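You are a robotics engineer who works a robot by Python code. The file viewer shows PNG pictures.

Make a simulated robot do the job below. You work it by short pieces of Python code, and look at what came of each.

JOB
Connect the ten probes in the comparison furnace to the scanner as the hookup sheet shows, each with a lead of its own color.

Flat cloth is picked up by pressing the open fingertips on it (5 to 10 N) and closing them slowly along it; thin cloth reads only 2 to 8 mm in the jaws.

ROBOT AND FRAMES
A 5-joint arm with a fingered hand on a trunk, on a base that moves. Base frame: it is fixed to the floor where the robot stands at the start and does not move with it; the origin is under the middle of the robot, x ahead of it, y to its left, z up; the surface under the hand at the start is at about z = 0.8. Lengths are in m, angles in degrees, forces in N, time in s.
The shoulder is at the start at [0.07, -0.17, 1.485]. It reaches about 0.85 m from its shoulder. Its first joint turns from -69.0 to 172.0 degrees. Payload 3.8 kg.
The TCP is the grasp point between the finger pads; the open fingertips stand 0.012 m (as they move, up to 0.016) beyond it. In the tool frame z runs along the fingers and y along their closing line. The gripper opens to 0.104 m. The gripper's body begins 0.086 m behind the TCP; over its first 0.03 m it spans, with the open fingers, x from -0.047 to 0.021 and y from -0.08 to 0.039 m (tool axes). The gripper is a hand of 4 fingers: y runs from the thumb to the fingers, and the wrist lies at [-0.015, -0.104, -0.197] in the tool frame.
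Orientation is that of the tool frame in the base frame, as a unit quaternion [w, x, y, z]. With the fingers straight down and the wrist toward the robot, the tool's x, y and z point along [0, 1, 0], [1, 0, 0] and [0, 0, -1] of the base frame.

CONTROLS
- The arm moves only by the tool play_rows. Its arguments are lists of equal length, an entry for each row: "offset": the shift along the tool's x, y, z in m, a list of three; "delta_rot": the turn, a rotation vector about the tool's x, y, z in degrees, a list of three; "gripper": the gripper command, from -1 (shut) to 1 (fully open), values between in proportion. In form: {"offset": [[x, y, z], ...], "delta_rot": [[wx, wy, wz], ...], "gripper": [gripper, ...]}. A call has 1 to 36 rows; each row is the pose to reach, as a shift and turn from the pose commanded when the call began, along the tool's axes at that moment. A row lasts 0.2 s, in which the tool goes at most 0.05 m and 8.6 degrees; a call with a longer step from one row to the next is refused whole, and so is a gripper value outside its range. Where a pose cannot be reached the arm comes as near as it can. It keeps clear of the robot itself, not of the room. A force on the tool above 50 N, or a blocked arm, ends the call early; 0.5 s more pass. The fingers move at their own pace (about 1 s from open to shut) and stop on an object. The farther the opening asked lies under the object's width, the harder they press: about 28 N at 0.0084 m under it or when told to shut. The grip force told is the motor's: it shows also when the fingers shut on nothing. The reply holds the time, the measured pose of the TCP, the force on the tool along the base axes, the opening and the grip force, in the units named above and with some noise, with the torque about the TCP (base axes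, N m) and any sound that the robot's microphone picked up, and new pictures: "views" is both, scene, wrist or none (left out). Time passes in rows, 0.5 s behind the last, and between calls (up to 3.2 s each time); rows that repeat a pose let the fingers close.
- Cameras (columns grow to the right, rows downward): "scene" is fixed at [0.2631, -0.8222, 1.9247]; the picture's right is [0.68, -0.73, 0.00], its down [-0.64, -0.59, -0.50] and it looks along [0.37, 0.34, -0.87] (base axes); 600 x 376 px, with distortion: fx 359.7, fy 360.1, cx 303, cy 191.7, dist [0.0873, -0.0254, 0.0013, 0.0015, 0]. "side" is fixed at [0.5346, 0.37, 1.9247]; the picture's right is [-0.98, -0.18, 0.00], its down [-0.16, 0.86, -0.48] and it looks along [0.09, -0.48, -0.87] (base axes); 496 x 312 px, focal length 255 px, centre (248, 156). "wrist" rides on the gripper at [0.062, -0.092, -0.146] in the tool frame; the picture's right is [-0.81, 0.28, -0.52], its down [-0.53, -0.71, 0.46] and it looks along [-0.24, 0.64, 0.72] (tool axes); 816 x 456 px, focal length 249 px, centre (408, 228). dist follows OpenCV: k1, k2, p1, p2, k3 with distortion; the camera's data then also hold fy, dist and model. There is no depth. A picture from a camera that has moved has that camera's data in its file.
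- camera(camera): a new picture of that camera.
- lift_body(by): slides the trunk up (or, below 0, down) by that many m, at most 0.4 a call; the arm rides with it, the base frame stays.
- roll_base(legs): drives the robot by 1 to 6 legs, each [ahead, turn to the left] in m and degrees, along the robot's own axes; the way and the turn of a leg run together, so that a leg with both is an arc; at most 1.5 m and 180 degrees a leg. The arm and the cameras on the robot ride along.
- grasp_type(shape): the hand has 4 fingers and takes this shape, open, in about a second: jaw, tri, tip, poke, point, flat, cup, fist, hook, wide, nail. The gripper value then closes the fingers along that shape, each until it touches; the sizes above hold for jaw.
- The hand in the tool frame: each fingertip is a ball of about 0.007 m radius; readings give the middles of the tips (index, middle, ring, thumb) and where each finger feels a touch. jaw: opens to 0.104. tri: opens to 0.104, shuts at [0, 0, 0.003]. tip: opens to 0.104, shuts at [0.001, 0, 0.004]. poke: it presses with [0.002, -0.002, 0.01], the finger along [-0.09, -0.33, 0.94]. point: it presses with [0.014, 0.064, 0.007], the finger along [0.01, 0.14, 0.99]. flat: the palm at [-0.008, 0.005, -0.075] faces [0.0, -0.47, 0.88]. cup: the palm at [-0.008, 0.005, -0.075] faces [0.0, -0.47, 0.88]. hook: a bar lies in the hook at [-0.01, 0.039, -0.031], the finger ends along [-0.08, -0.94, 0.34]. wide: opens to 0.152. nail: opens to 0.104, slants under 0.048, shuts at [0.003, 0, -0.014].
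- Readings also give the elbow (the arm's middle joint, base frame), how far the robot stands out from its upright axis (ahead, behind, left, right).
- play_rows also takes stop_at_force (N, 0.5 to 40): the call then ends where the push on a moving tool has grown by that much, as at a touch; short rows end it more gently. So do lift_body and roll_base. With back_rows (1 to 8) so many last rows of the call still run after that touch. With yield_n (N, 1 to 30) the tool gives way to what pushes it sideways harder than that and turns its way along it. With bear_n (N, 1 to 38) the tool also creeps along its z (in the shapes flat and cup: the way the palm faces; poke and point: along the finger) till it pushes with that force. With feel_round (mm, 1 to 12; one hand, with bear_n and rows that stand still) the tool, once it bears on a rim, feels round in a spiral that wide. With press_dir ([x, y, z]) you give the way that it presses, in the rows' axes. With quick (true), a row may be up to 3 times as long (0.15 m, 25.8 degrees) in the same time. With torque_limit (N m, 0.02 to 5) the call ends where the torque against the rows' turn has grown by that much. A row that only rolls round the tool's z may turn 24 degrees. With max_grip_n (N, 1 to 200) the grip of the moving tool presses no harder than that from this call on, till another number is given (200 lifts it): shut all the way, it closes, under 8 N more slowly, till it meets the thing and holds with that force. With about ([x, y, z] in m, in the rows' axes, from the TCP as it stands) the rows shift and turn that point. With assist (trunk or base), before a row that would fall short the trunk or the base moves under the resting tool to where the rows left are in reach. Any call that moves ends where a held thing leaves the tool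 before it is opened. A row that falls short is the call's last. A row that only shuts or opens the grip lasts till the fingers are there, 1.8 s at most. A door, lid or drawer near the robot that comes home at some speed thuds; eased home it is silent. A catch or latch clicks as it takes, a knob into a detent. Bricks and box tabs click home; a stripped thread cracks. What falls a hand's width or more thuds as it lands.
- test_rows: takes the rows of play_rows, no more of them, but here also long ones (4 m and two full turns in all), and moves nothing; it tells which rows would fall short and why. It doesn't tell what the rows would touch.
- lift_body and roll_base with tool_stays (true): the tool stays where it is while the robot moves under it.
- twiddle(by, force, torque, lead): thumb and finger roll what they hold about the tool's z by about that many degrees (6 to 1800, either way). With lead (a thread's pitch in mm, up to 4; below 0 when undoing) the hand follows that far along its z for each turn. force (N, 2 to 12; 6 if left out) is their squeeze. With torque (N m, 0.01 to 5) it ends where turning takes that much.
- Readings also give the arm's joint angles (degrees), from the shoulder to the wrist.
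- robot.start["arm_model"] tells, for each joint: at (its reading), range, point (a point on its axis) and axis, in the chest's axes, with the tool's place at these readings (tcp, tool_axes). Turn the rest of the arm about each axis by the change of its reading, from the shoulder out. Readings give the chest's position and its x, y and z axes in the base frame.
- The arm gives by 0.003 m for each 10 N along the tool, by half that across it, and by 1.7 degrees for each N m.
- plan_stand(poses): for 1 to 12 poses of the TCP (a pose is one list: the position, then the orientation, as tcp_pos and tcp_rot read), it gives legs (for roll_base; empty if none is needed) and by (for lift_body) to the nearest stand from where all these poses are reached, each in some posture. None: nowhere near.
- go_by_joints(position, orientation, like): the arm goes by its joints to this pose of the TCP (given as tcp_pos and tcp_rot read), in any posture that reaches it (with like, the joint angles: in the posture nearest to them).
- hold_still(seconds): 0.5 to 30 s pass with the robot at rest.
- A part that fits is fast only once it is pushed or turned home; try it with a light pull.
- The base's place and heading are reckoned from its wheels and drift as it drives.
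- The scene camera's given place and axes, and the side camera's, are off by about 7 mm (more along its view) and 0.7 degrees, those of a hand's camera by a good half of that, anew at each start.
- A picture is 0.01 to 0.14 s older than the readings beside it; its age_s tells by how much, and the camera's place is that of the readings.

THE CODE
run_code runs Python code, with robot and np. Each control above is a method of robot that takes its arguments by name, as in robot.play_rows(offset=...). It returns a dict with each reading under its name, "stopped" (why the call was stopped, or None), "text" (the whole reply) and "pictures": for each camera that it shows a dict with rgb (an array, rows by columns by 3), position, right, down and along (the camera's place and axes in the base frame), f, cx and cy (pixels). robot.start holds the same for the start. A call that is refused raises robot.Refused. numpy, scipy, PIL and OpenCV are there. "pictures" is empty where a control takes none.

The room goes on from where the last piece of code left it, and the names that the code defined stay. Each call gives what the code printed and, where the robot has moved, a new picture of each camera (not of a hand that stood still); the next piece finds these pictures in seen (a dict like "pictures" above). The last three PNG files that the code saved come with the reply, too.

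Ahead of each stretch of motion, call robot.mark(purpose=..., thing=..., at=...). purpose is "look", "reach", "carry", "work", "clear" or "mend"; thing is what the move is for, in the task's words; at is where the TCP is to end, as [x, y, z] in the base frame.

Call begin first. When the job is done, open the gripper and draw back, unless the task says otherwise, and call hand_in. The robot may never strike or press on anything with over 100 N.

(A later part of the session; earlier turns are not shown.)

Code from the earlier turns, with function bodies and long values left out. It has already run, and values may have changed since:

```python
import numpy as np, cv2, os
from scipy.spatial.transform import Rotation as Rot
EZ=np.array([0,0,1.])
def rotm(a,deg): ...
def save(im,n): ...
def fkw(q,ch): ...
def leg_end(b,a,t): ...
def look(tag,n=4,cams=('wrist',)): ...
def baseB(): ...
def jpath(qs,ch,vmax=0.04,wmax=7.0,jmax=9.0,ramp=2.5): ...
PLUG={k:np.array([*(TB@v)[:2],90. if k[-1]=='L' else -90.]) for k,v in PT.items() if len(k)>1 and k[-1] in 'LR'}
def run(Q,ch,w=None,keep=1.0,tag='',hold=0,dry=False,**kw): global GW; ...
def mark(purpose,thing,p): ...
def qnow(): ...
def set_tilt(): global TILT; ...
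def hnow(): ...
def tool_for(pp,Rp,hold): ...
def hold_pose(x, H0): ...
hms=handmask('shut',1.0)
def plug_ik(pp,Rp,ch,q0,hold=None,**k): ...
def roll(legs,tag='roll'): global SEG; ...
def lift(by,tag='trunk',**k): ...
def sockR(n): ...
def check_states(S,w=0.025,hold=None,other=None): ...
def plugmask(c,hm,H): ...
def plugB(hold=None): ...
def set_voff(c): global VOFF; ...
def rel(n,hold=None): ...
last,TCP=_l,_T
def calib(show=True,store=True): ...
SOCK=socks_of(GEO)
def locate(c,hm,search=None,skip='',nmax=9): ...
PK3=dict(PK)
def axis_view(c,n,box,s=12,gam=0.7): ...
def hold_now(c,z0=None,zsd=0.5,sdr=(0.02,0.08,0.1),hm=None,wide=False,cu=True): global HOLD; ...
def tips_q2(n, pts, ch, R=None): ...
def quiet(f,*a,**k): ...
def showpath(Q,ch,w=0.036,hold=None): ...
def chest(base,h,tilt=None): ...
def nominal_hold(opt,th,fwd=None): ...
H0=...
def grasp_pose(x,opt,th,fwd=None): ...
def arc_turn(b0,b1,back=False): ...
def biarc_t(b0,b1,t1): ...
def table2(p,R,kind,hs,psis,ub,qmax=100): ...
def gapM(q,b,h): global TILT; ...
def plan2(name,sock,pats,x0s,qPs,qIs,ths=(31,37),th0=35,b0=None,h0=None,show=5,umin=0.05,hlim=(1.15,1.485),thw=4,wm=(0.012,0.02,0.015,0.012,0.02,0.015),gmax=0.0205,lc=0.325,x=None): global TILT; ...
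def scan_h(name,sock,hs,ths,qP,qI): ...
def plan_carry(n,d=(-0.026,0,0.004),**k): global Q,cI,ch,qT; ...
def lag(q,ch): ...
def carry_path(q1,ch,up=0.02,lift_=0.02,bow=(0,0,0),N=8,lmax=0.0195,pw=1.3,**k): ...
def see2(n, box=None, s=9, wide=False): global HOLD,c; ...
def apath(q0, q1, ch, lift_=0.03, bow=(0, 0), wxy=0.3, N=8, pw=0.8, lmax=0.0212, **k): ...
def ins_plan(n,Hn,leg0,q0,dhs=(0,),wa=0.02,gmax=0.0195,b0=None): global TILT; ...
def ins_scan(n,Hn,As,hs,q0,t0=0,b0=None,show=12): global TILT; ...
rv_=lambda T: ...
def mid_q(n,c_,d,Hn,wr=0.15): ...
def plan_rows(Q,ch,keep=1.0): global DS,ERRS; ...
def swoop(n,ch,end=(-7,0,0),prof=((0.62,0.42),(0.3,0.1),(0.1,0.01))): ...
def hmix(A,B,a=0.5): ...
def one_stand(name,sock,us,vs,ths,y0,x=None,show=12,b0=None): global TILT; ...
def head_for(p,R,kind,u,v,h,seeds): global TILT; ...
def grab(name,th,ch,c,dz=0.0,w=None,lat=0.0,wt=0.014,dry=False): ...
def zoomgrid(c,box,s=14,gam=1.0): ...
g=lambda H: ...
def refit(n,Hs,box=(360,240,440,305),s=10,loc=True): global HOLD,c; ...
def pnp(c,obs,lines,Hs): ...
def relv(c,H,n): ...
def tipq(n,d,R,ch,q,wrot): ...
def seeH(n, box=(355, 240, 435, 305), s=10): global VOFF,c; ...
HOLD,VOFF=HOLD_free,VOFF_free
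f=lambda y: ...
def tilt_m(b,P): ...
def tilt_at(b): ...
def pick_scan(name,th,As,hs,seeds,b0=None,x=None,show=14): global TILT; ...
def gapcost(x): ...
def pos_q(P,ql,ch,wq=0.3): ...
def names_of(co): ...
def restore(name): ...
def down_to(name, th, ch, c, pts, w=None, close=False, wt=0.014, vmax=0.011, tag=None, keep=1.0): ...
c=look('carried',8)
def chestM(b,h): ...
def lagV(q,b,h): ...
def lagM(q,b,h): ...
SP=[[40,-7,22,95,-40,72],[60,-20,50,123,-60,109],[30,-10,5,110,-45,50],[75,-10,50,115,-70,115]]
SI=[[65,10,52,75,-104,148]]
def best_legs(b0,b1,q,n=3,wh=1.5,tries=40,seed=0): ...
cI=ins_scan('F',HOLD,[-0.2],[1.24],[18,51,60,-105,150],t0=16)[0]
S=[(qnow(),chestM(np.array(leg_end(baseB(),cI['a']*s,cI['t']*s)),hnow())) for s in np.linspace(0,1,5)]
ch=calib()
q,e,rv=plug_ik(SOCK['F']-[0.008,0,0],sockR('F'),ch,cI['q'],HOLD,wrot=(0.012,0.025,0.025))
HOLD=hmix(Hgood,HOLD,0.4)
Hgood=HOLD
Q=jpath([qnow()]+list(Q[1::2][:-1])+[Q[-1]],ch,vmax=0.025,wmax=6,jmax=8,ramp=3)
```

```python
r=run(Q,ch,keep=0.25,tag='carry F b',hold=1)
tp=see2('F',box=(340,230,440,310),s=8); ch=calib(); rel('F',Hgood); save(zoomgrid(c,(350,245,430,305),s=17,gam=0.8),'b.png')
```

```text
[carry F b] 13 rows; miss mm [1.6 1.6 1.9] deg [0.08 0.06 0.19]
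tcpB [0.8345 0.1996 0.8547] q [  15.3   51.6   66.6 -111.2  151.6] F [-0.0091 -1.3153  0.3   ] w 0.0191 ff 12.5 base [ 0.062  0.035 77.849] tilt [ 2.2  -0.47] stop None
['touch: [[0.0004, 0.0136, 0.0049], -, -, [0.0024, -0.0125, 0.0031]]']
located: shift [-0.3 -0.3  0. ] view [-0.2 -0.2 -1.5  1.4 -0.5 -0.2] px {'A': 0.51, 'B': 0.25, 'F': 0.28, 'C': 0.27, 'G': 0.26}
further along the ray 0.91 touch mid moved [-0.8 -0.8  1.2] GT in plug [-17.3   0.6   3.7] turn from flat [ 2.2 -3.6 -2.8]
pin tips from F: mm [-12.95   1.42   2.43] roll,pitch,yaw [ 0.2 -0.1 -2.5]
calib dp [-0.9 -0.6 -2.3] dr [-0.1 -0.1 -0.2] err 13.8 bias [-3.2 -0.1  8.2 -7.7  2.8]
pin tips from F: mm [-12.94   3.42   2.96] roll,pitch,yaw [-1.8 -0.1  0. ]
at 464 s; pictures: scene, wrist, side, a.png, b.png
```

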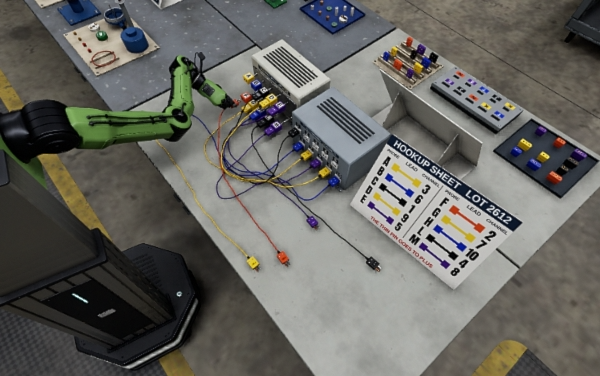

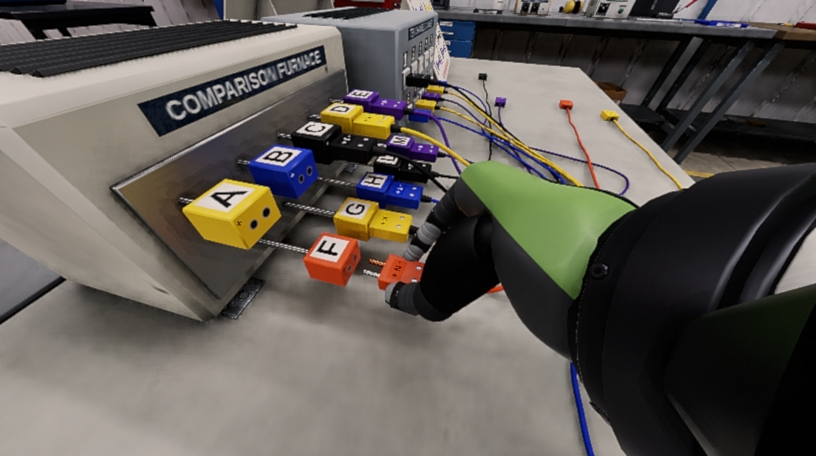

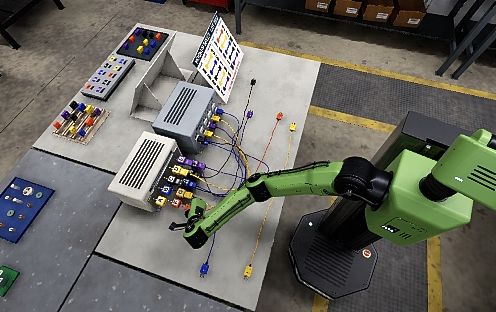

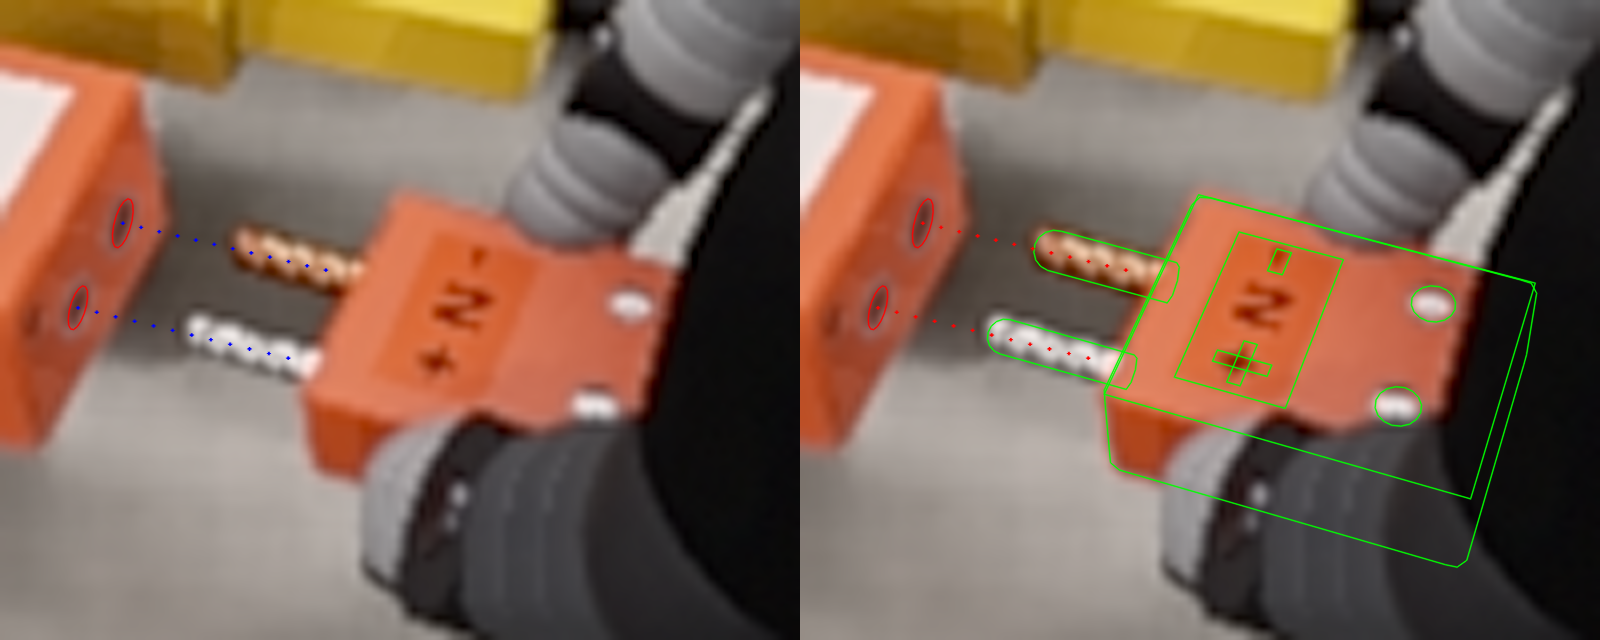

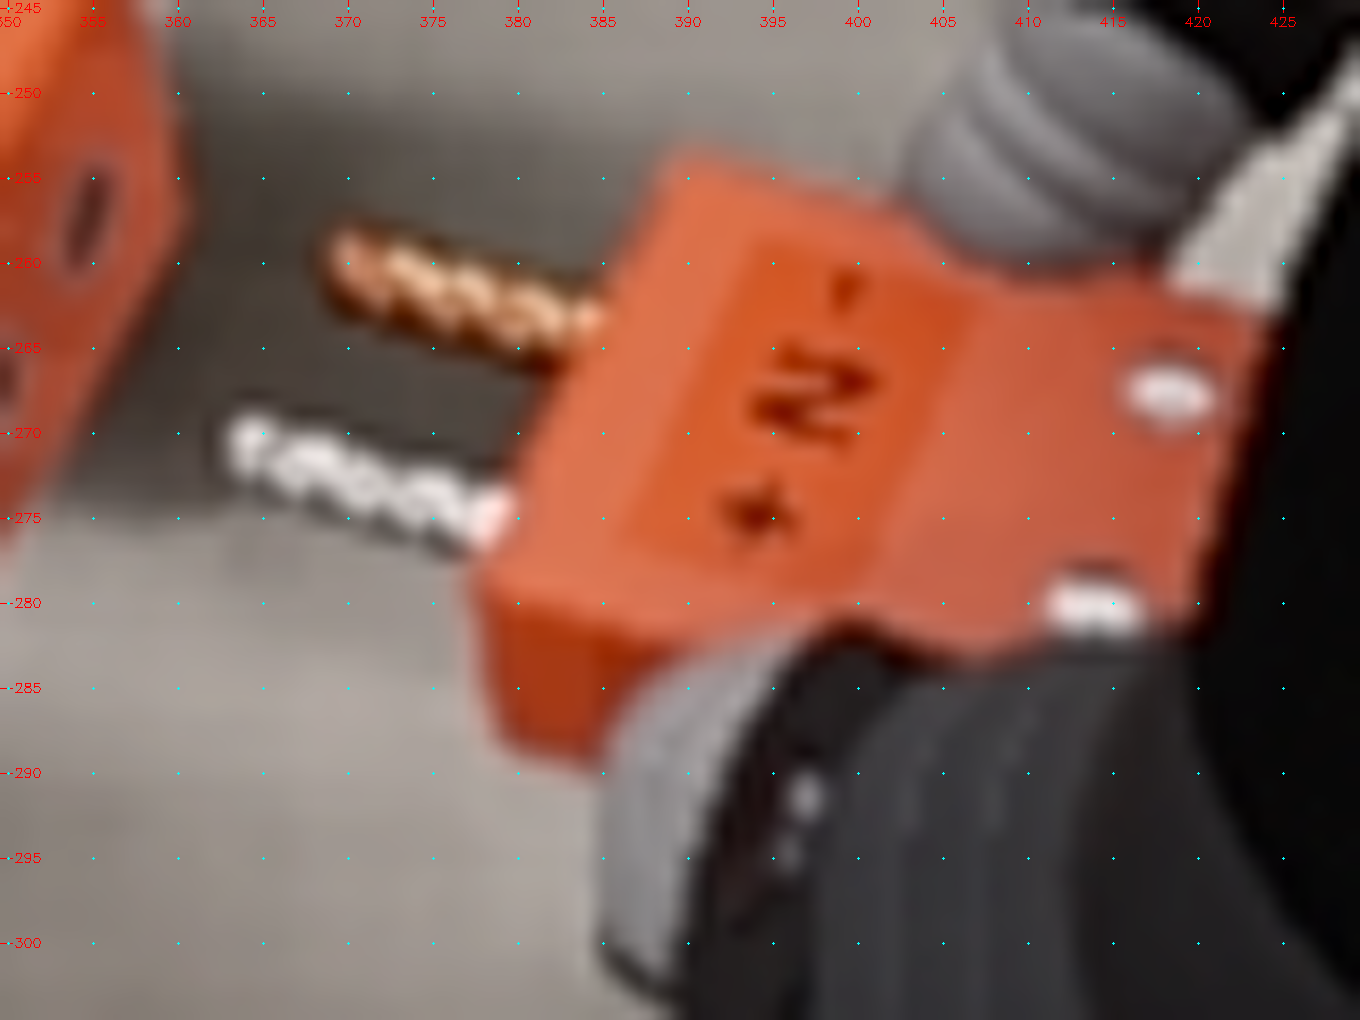

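```python
HOLD_free=H0; Hauto=HOLD; sp2=PK3['sp']/2
ob=dict(far=((389.4,253.1),0.5),near=((377.2,278.8),0.5),bot=((378.6,288.4),0.6),minus=((399.4,261.6),0.3),plus=((394.1,274.9),0.3),s1=((418.2,267.6),0.3),s2=((413.8,280.0),0.4),cu=((368.1,259.3),0.6),ag=((362.5,270.2),0.6))
Hp=pnp(c,ob,[(-sp2,(370.7,260.3)),(-sp2,(383.0,263.9)),(sp2,(364.5,270.8)),(sp2,(377.7,275.0))],HOLD); relv(c,Hp,'F'); relv(c,Hauto,'F'); print(VOFF*1000)
```

```text
turn from free [ 1.6 -3.6 -3.4] sd [1.  0.9 0.6] res [-0.6  0.6 -0.7 -0.5 -1.4 -1.4 -0.8  1.1  0.5 -0.5  0.9 -0.6  0.1  0.9  0.9  0.6  0.2  0.5 -0.3 -0.9  1.1 -0.3  0.2] fingertips in plug [[-15.8, -17.3, 3.5], [-16.7, 17.4, 2.3]]
  tips [-12.45   1.7    4.02] rpy [-0.3 -0.2 -3.1] pinch [-43.2   3.4   6.8]
  tips [-12.91   1.41   2.56] rpy [ 0.3 -0.2 -2.5] pinch [-43.2   3.4   6.8]
[-0.1052  0.0224 -1.6059]
at 464 s; pictures: none, as the robot has not moved
```

```python
HOLD=hmix(Hp,Hauto,0.2)
def avg_voff():
    global VOFF
    set_voff(c); Vv=VOFF.copy(); r_=np.array([0,0.6,0.8]); VOFF=Vv-0.5*r_*(Vv@r_); return Vv
avg_voff(); rel('F')
Q=swoop('F',ch,end=(-2.3,0.95,1.2),prof=((0.55,0.35),))
mark('work','orange lead into probe F',SOCK['F']-[0.03,0,-0.005])
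r=run(Q,ch,keep=0.8,tag='line up F',hold=2,max_grip_n=14)
def seeH(n,box=(355,240,435,305),s=10):
    global c
    c=look('at '+n,8); locate(c,plugmask(c,hms,HOLD),nmax=8); print('voff',(avg_voff()*1000).round(1)); tp,_=rel(n); save(axis_view(c,n,box,s),'a.png'); save(zoomgrid(c,(355,245,430,305),s=18,gam=0.8),'b.png'); return tp
seeH('F'); ch=calib()
```

```text
pin tips from F: mm [-12.59   2.04   4.11] roll,pitch,yaw [-0.2 -0.2 -2.9]
end [  15.   52.   65. -108.  149.] [-0.8 -0.1 -0.1]
[line up F] 6 rows; miss mm [ 0.2  1.8 -0.4] deg [ 0.23 -0.24  0.09]
tcpB [0.8445 0.1983 0.8515] q [  14.4   52.3   65.9 -108.1  149.8] F [-0.1281  0.1833  0.    ] w 0.0211 ff 6.2 base [ 0.061  0.035 77.88 ] tilt [ 2.21 -0.47] stop None
['mean force: [0.1, -0.04, -0.43]', 'touch: [[0.001, 0.0127, 0.0041], -, -, [0.0018, -0.0135, 0.0031]]']
located: shift [-0.2 -0.6 -0. ] view [-0.3 -1.  -0.6  0.5 -0.7 -0.6] px {'A': 0.55, 'B': 0.23, 'F': 0.28, 'C': 0.33, 'G': 0.13}
voff [-0.1 -0.9 -0.6]
pin tips from F: mm [-2.17  1.24  1.83] roll,pitch,yaw [-0.6 -0.3 -0. ]
calib dp [-0.3 -1.7 -1.7] dr [-0.3  0.2 -0.2] err 13.7 bias [-3.4 -0.2  8.4 -7.6  3.1]
at 465 s; pictures: scene, wrist, side, a.png, b.png
```

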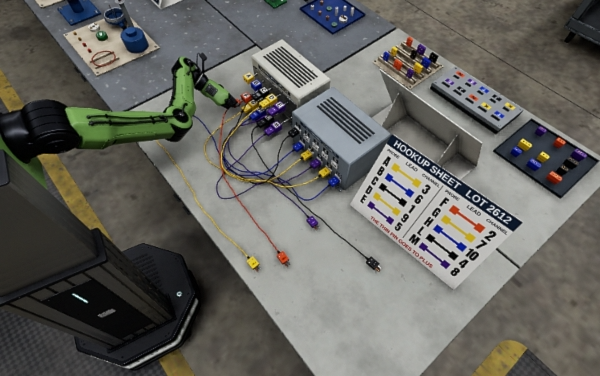

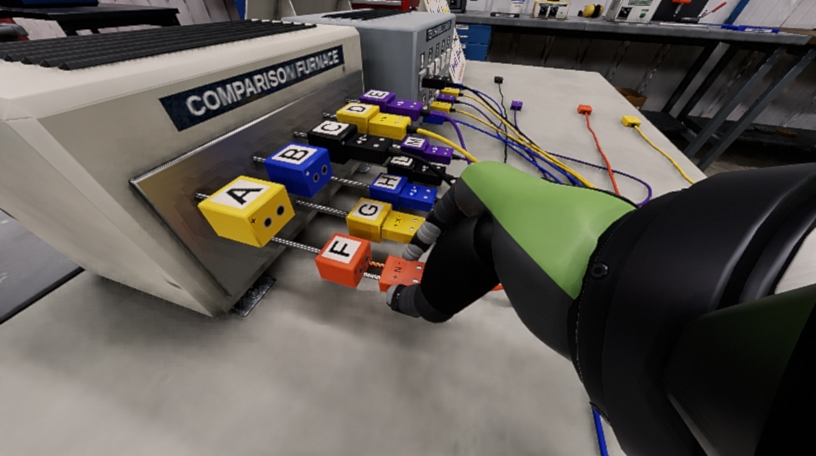

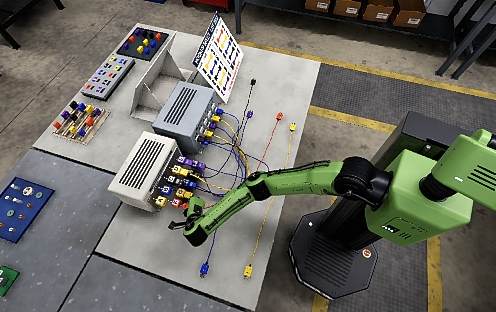

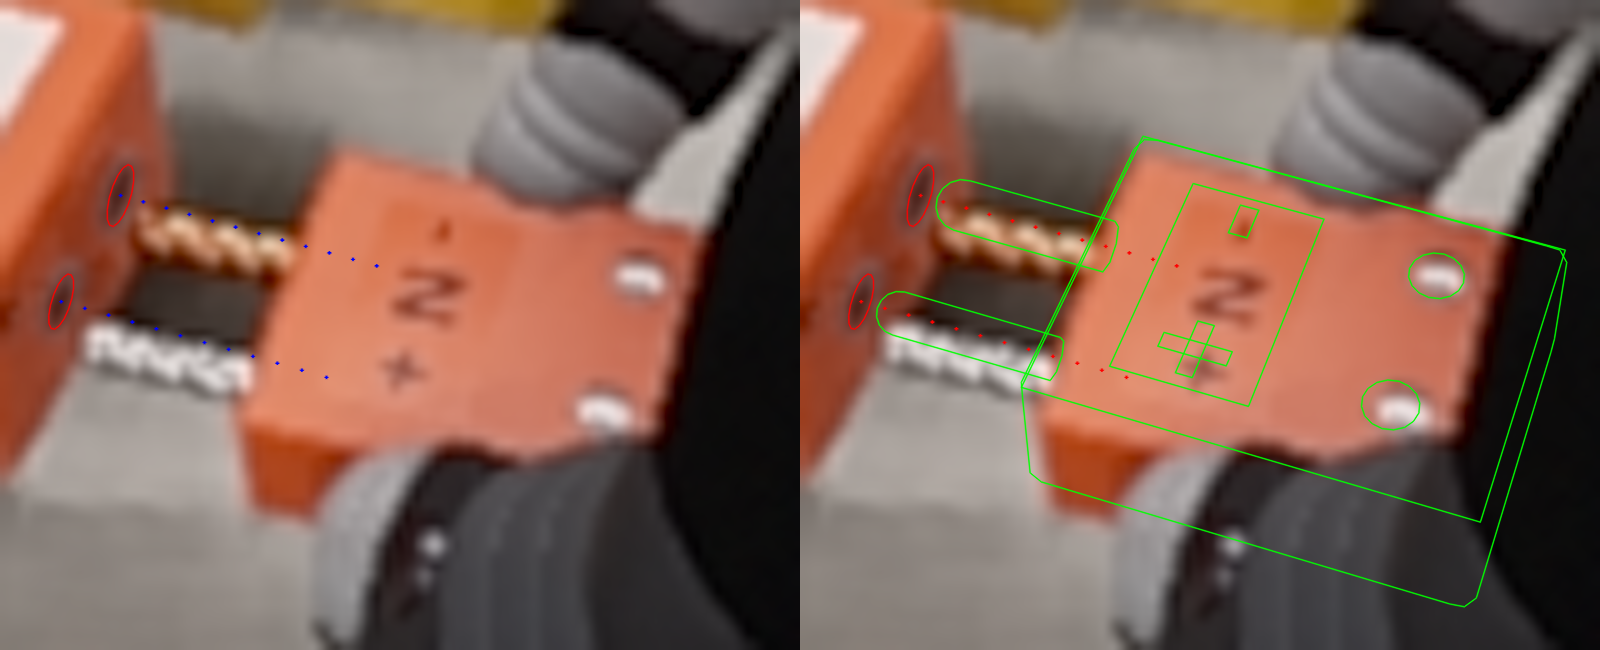

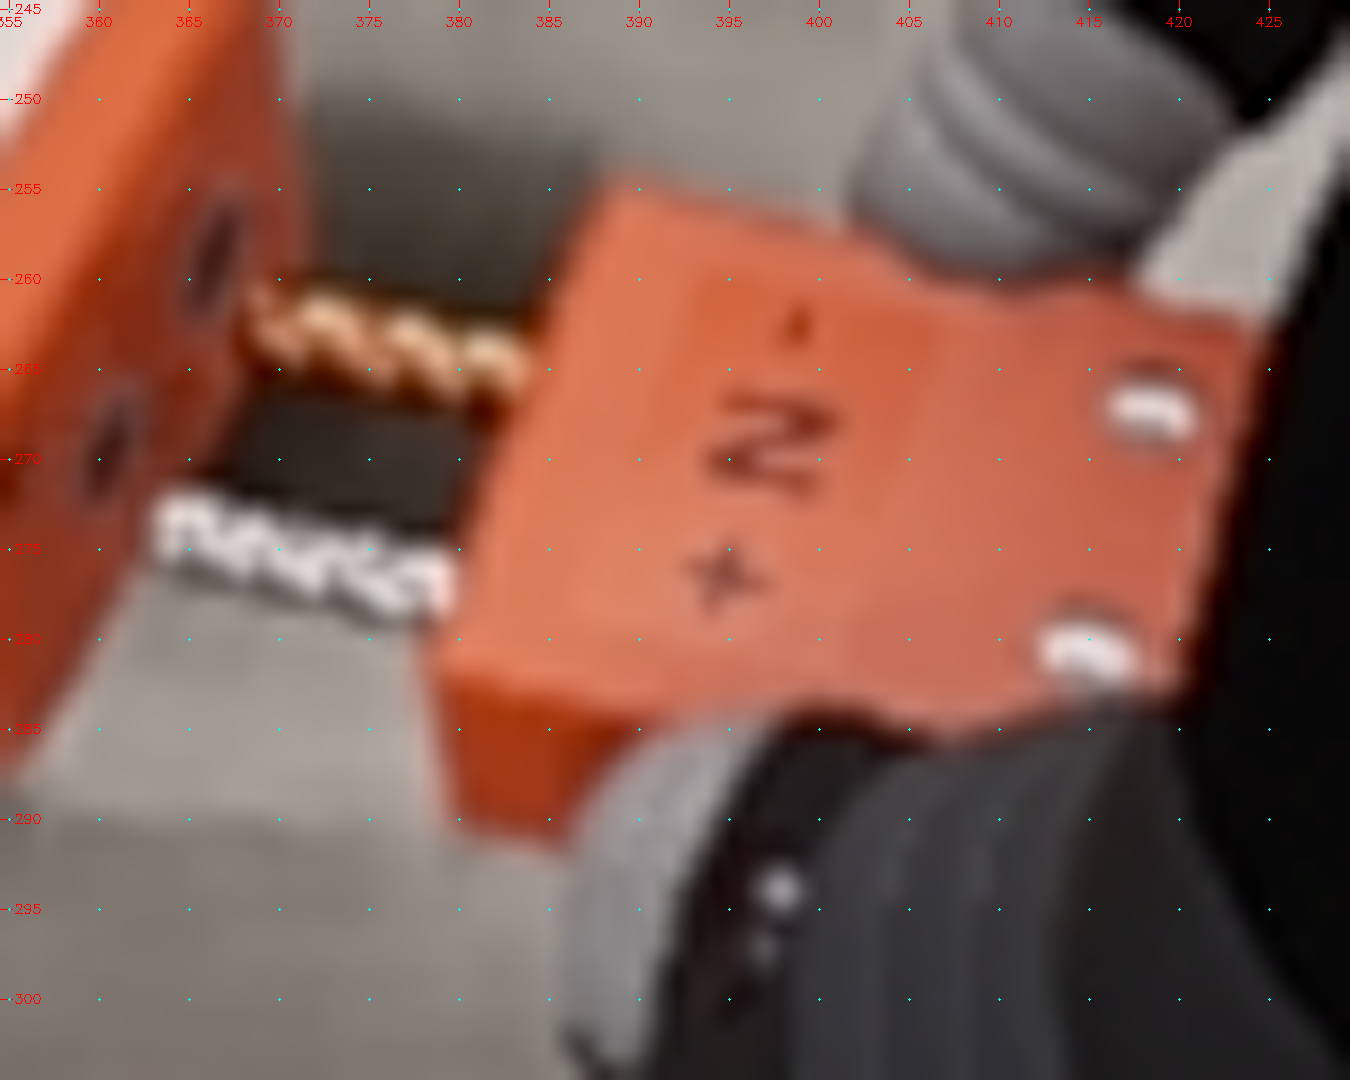

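```python
ob=dict(far=((388.2,253.8),0.5),near=((377.9,281.6),0.5),bot=((379.7,290.5),0.6),minus=((398.7,262.6),0.3),plus=((394.6,276.4),0.3),s1=((418.4,267.0),0.3),s2=((414.8,280.5),0.3),cu=((367.4,262.2),0.6),ag=((362.4,273.9),0.6))
Hp=pnp(c,ob,[(-sp2,(370.6,263.1)),(-sp2,(381.7,265.3)),(sp2,(365.1,274.5)),(sp2,(377.8,277.3))],HOLD); relv(c,Hp,'F')
HOLD=Hp; hold_now(c); relv(c,HOLD,'F'); Hauto=HOLD; HOLD=Hp; avg_voff(); rel('F'); print(last['fingertips'])
save(axis_view(c,'F',(355,240,435,305),10),'a.png')
```

```text
turn from free [-1.3 -2.1  0.4] sd [1.  0.9 0.5] res [-0.8  1.7 -0.5 -0.  -0.8 -0.9 -0.2  0.4  0.6 -0.3  0.  -0.4  0.1  0.2  0.5  0.2  0.4  0.3 -0.7 -0.4  0.4  0.1 -0.2] fingertips in plug [[-16.6, -17.5, 2.9], [-15.9, 17.3, 2.5]]
  tips [-2.69  3.36  0.94] rpy [-3.5  1.2  3.6] pinch [-33.3   1.5   4.3]
GT in plug [-16.63  -0.48   3.09] z by touch [3.3 2.9 3.5 3.6 3.3] turn from flat [ 0.3 -6.7  2. ] cu [0.33 6.2 ] rms 0.047 tips moved [-0.53  0.9   1.56]
  tips [-3.24  4.32  2.45] rpy [-1.7 -3.3  5.3] pinch [-33.3   1.5   4.3]
pin tips from F: mm [-2.69  3.67  1.36] roll,pitch,yaw [-3.5  1.2  3.7]
[[0.0014, 0.017, 0.0038], [-0.008, -0.0023, -0.059], [-0.0264, -0.0046, -0.0649], [0.001, -0.0178, 0.0033]]
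at 465 s; pictures: a.png
```

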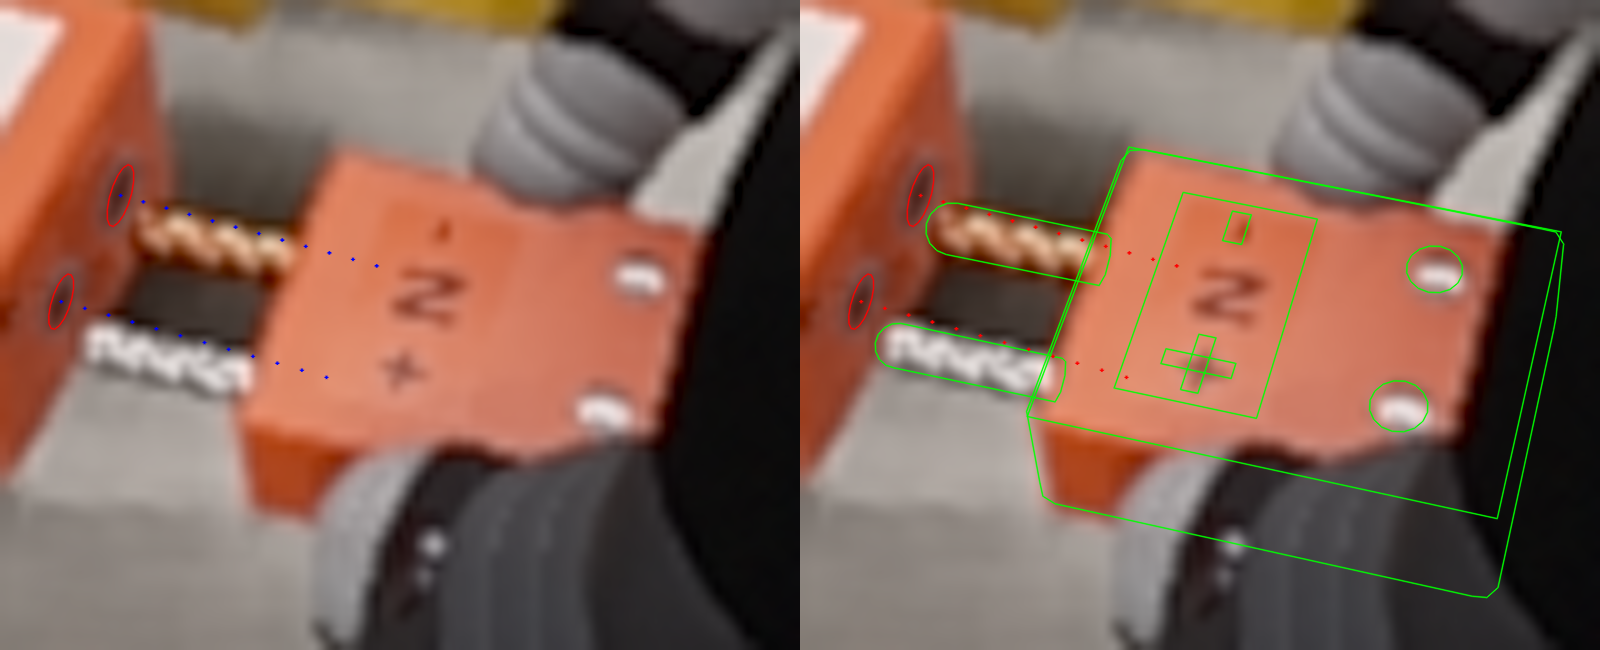

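```python
HOLD=hold_pose(np.r_[0,0,0,Hp[1]@np.radians([1.0,-0.5,0.1])],Hp); HOLD=(Hp[0]+Hp[1]@[0.0145,0,0]-HOLD[1]@[0.0145,0,0],HOLD[1])
def aim2(n,ch,to,wrot=(0.3,0.4,0.45),keep=0.85,hold=1,**kw):
    tp,_=quiet(rel,n); to=np.array(to,float); q0=qnow(); q1,rv=tipq(n,to,sockR(n),ch,q0,np.array(wrot)); print('end turn',rv.round(1)); R0=plugB()[1]; R1=fkw(q1,ch)[3]@HOLD[1]; Q=[]
    for s_,a,b in((0.4,0.8,0.55),(0.8,0.4,0.12)):
        Q.append(tipq(n,to+(tp-to)*[a,b,b],R0@Rot.from_rotvec(s_*Rot.from_matrix(R0.T@R1).as_rotvec()).as_matrix(),ch,q0,np.ones(3)*0.4)[0])
    return run(Q+[q1],ch,tag='aim '+n,hold=hold,keep=keep,**kw)
r=aim2('F',ch,(-2.0,0.85,1.45))
seeH('F'); ch=calib()
```

```text
end turn [-0.9 -0.2 -0.2]
[aim F] 4 rows; miss mm [-1.6 -2.2 -0.7] deg [-0.12  0.01  0.13]
tcpB [0.8434 0.1949 0.8502] q [  16.2   51.9   63.9 -108.6  152.8] F [-0.0026  0.7071  0.3   ] w 0.02 ff 6.3 base [ 0.061  0.035 77.845] tilt [ 2.2  -0.47] stop None
['touch: [[-0.0007, 0.0129, 0.0035], -, -, [0.0017, -0.0135, 0.0027]]']
located: shift [ 0.3  0.4 -0. ] view [ 1.1  0.8  0.   0.5 -1.4  0.6] px {'A': 0.32, 'B': 0.34, 'F': 0.35, 'C': 0.32, 'G': 0.11, 'H': 0.16, 'D': 0.61}
voff [1.3 1.1 0. ]
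pin tips from F: mm [-1.85  0.66  0.66] roll,pitch,yaw [-1.  -0.2 -0.1]
calib dp [ 0.7 -2.2 -0.4] dr [-0.2  0.2 -0.4] err 14.5 bias [-3.9 -0.3  8.8 -7.8  3.3]
at 466 s; pictures: scene, wrist, side, a.png, b.png
```

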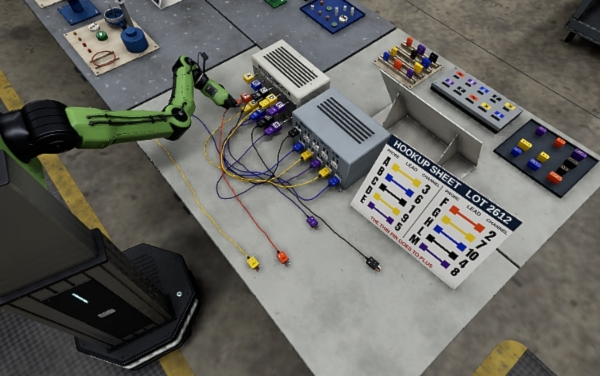

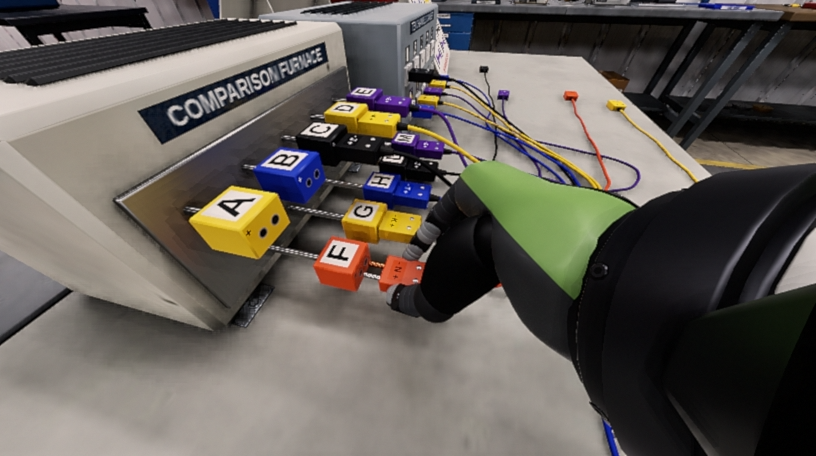

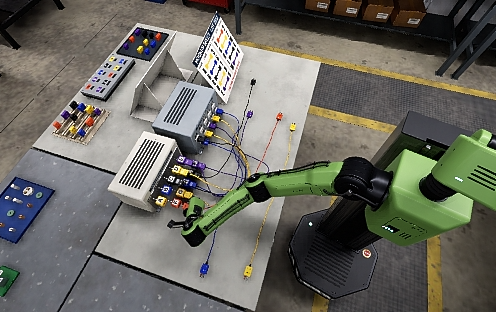

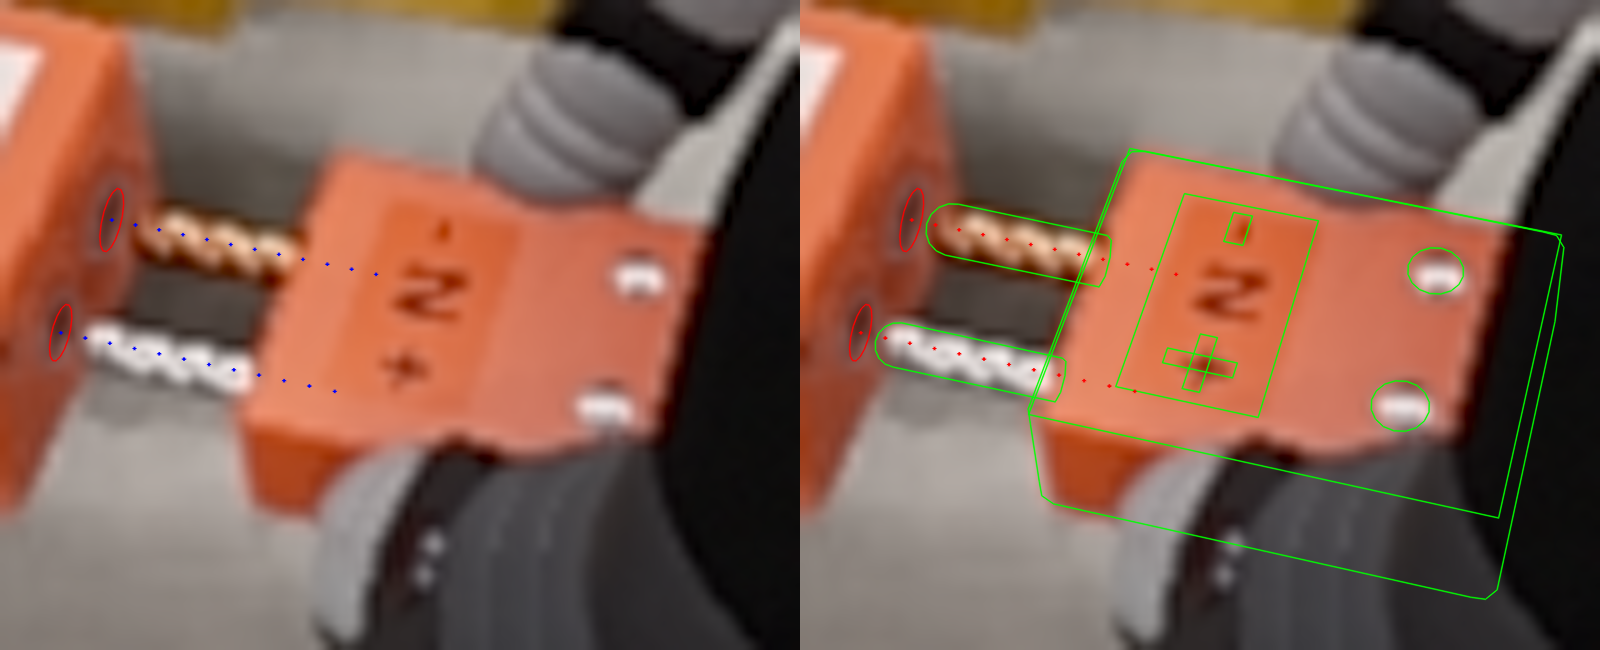

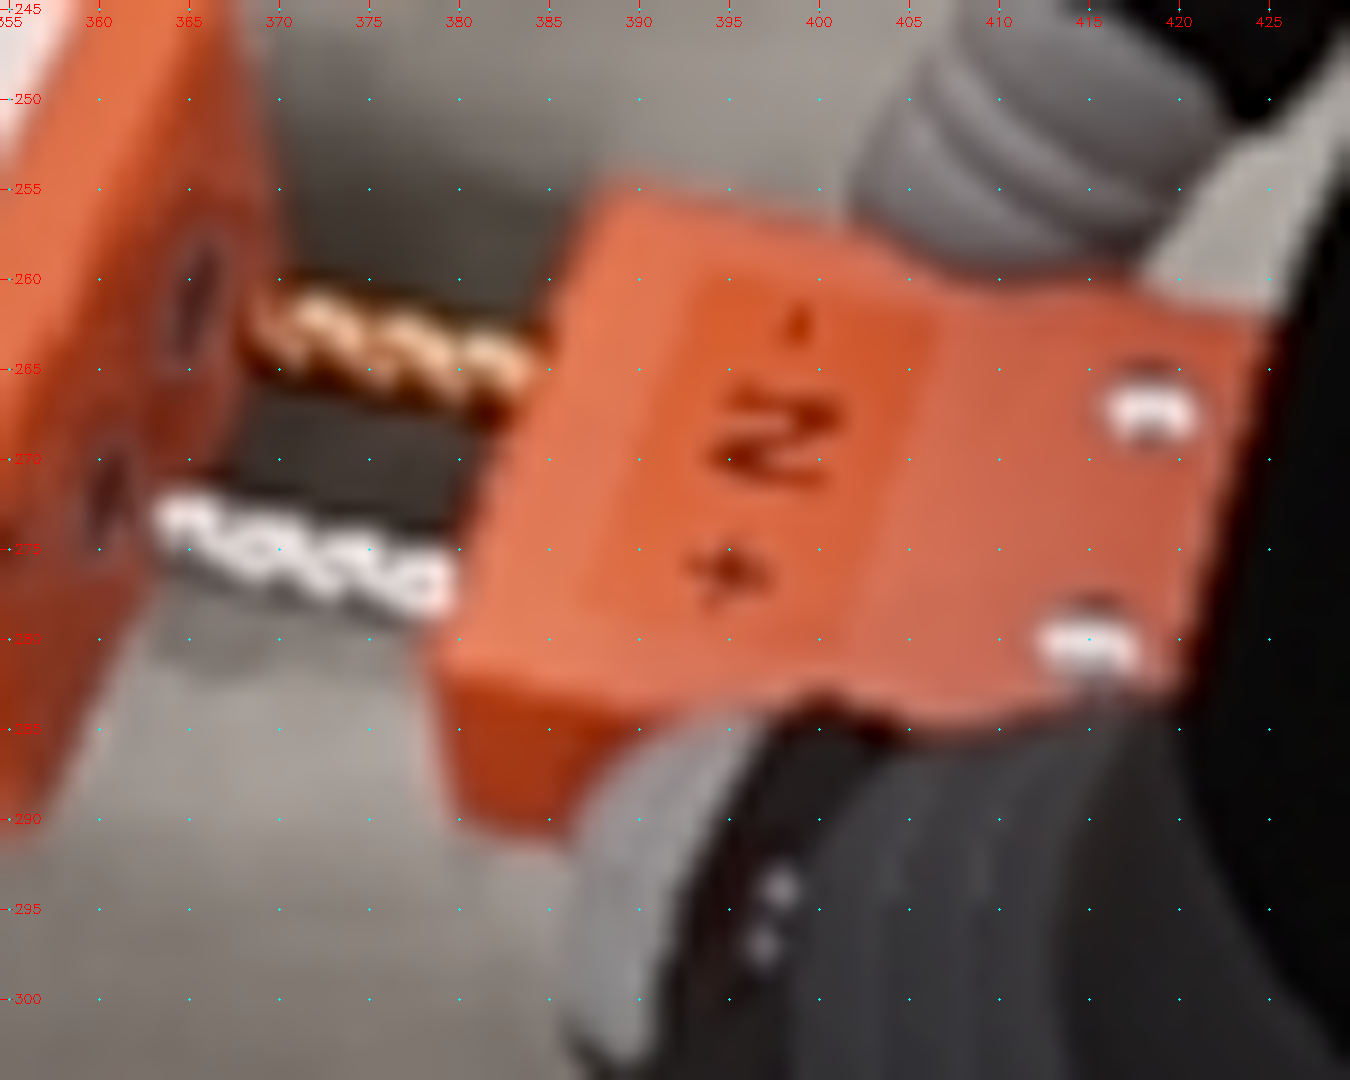

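```python
HOLD_free=HOLD; VOFF_free=VOFF.copy(); Rk=plugB()[1]
r=run(tips_q2('F',[(-1.3,0.75,1.1),(-0.3,0.75,1.2),(1.2,0.75,1.2),(2.7,0.8,1.2),(4.2,0.9,1.15)],ch,R=Rk),ch,tag='feed F',hold=2)
seeH('F'); print(last['fingertips'])
```

```text
[feed F] 7 rows; miss mm [1.8 0.4 1. ] deg [-0.1  -0.23  0.05]
tcpB [0.8516 0.1959 0.8518] q [  16.9   52.1   62.7 -107.4  152.5] F [ 0.5092 -0.0266 -0.7   ] w 0.02 ff 6.9 base [ 0.061  0.035 77.815] tilt [ 2.2  -0.47] stop None
['mean force: [-0.6, 0.35, -0.03]', 'touch: [[0.0006, 0.0138, 0.004], -, -, [0.0005, -0.0119, 0.0028]]']
located: shift [-0.5  0.1 -0.1] view [-0.6  0.4 -0.7  1.2 -0.5 -0.9] px {'A': 0.37, 'B': 0.25, 'F': 0.4, 'C': 0.26, 'G': 0.24, 'H': 0.06, 'D': 0.52}
voff [-0.7  0.4 -0.8]
pin tips from F: mm [3.72 1.16 1.89] roll,pitch,yaw [-0.6 -0.3 -0. ]
[[-0.0007, 0.0164, 0.0039], [-0.008, -0.0023, -0.059], [-0.0264, -0.0046, -0.0649], [0.001, -0.0178, 0.0033]]
at 468 s; pictures: scene, wrist, side, a.png, b.png
```

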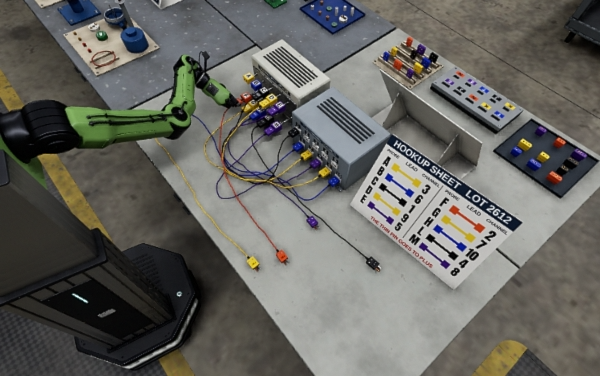

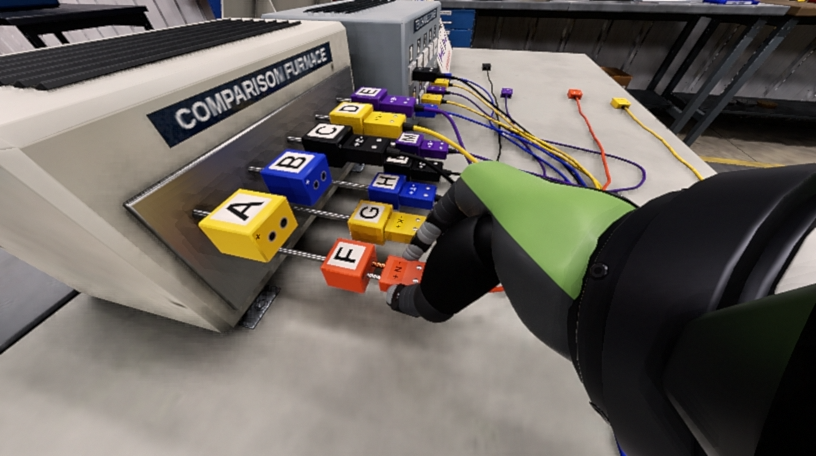

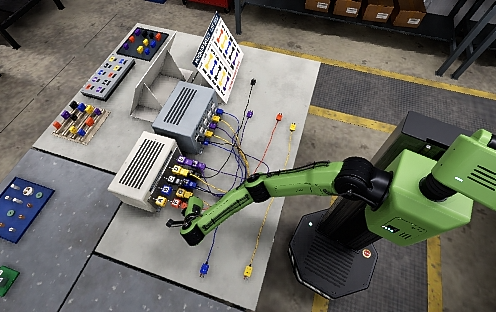

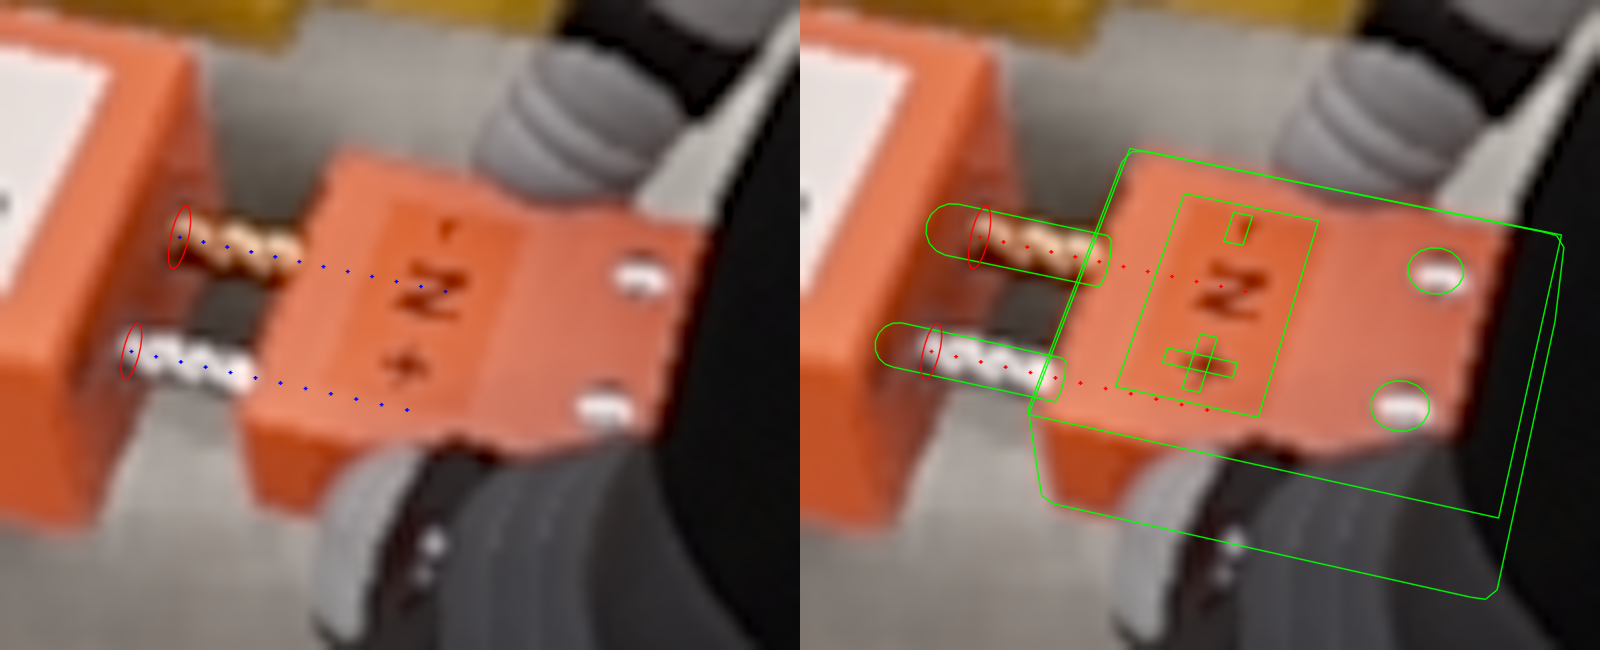

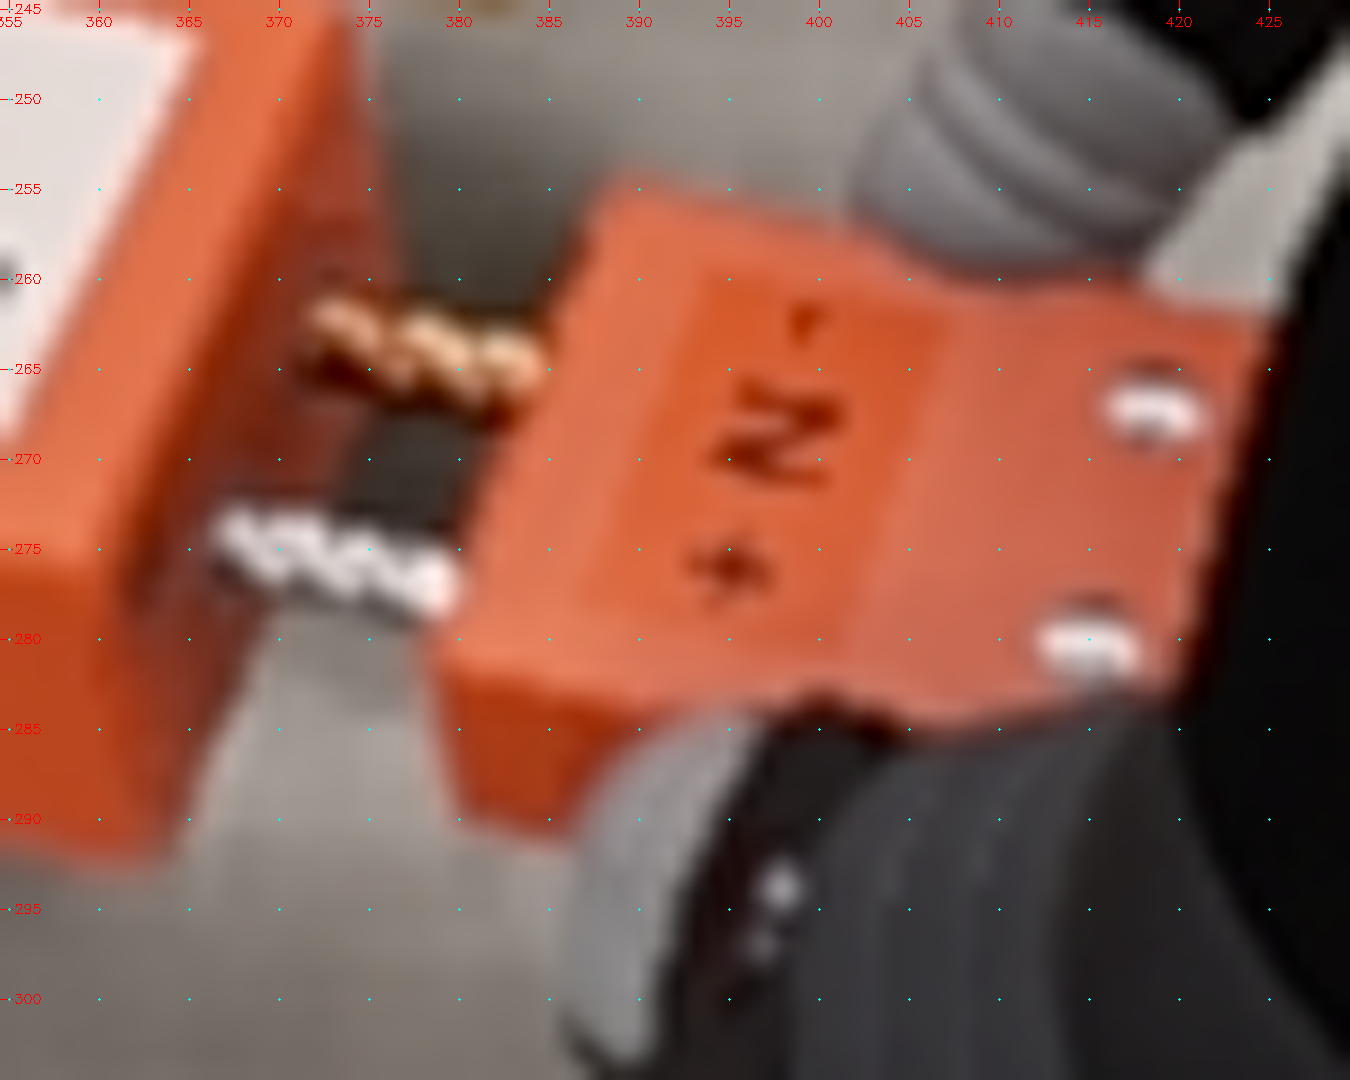

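```python
HOLD,VOFF=HOLD_free,VOFF_free
r=run(tips_q2('F',[(7,0.95,1.1),(10,1.0,1.1),(13.5,1.1,1.15),(17,1.2,1.25),(20.7,1.3,1.35),(24.3,1.4,1.45)],ch,R=Rk),ch,tag='home F',hold=1,max_grip_n=200)
c=look('home F',8); save(zoomgrid(c,(355,240,435,305),s=16,gam=0.8),'a.png'); print(last['fingertips'],last['ft_torque'])
```

```text
[home F] 7 rows; miss mm [-3.1  0.6  0.7] deg [-0.07  0.41 -0.62]
tcpB [0.8668 0.1963 0.8518] q [  20.5   52.4   56.7 -103.3  150.7] F [-15.1285  -1.5904  -1.9   ] w 0.0173 ff 27.3 base [ 0.061  0.036 77.862] tilt [ 2.03 -0.48] stop None
['touch: [[-0.0004, 0.0142, 0.0038], -, -, [-0.0006, -0.0108, 0.0017]]', 'heard: snap']
[[-0.0007, 0.0164, 0.0039], [-0.008, -0.0023, -0.059], [-0.0264, -0.0046, -0.0649], [-0.0019, -0.016, 0.0017]] [-0.02, 0.0, -0.15]
at 469 s; pictures: scene, wrist, side, a.png
```

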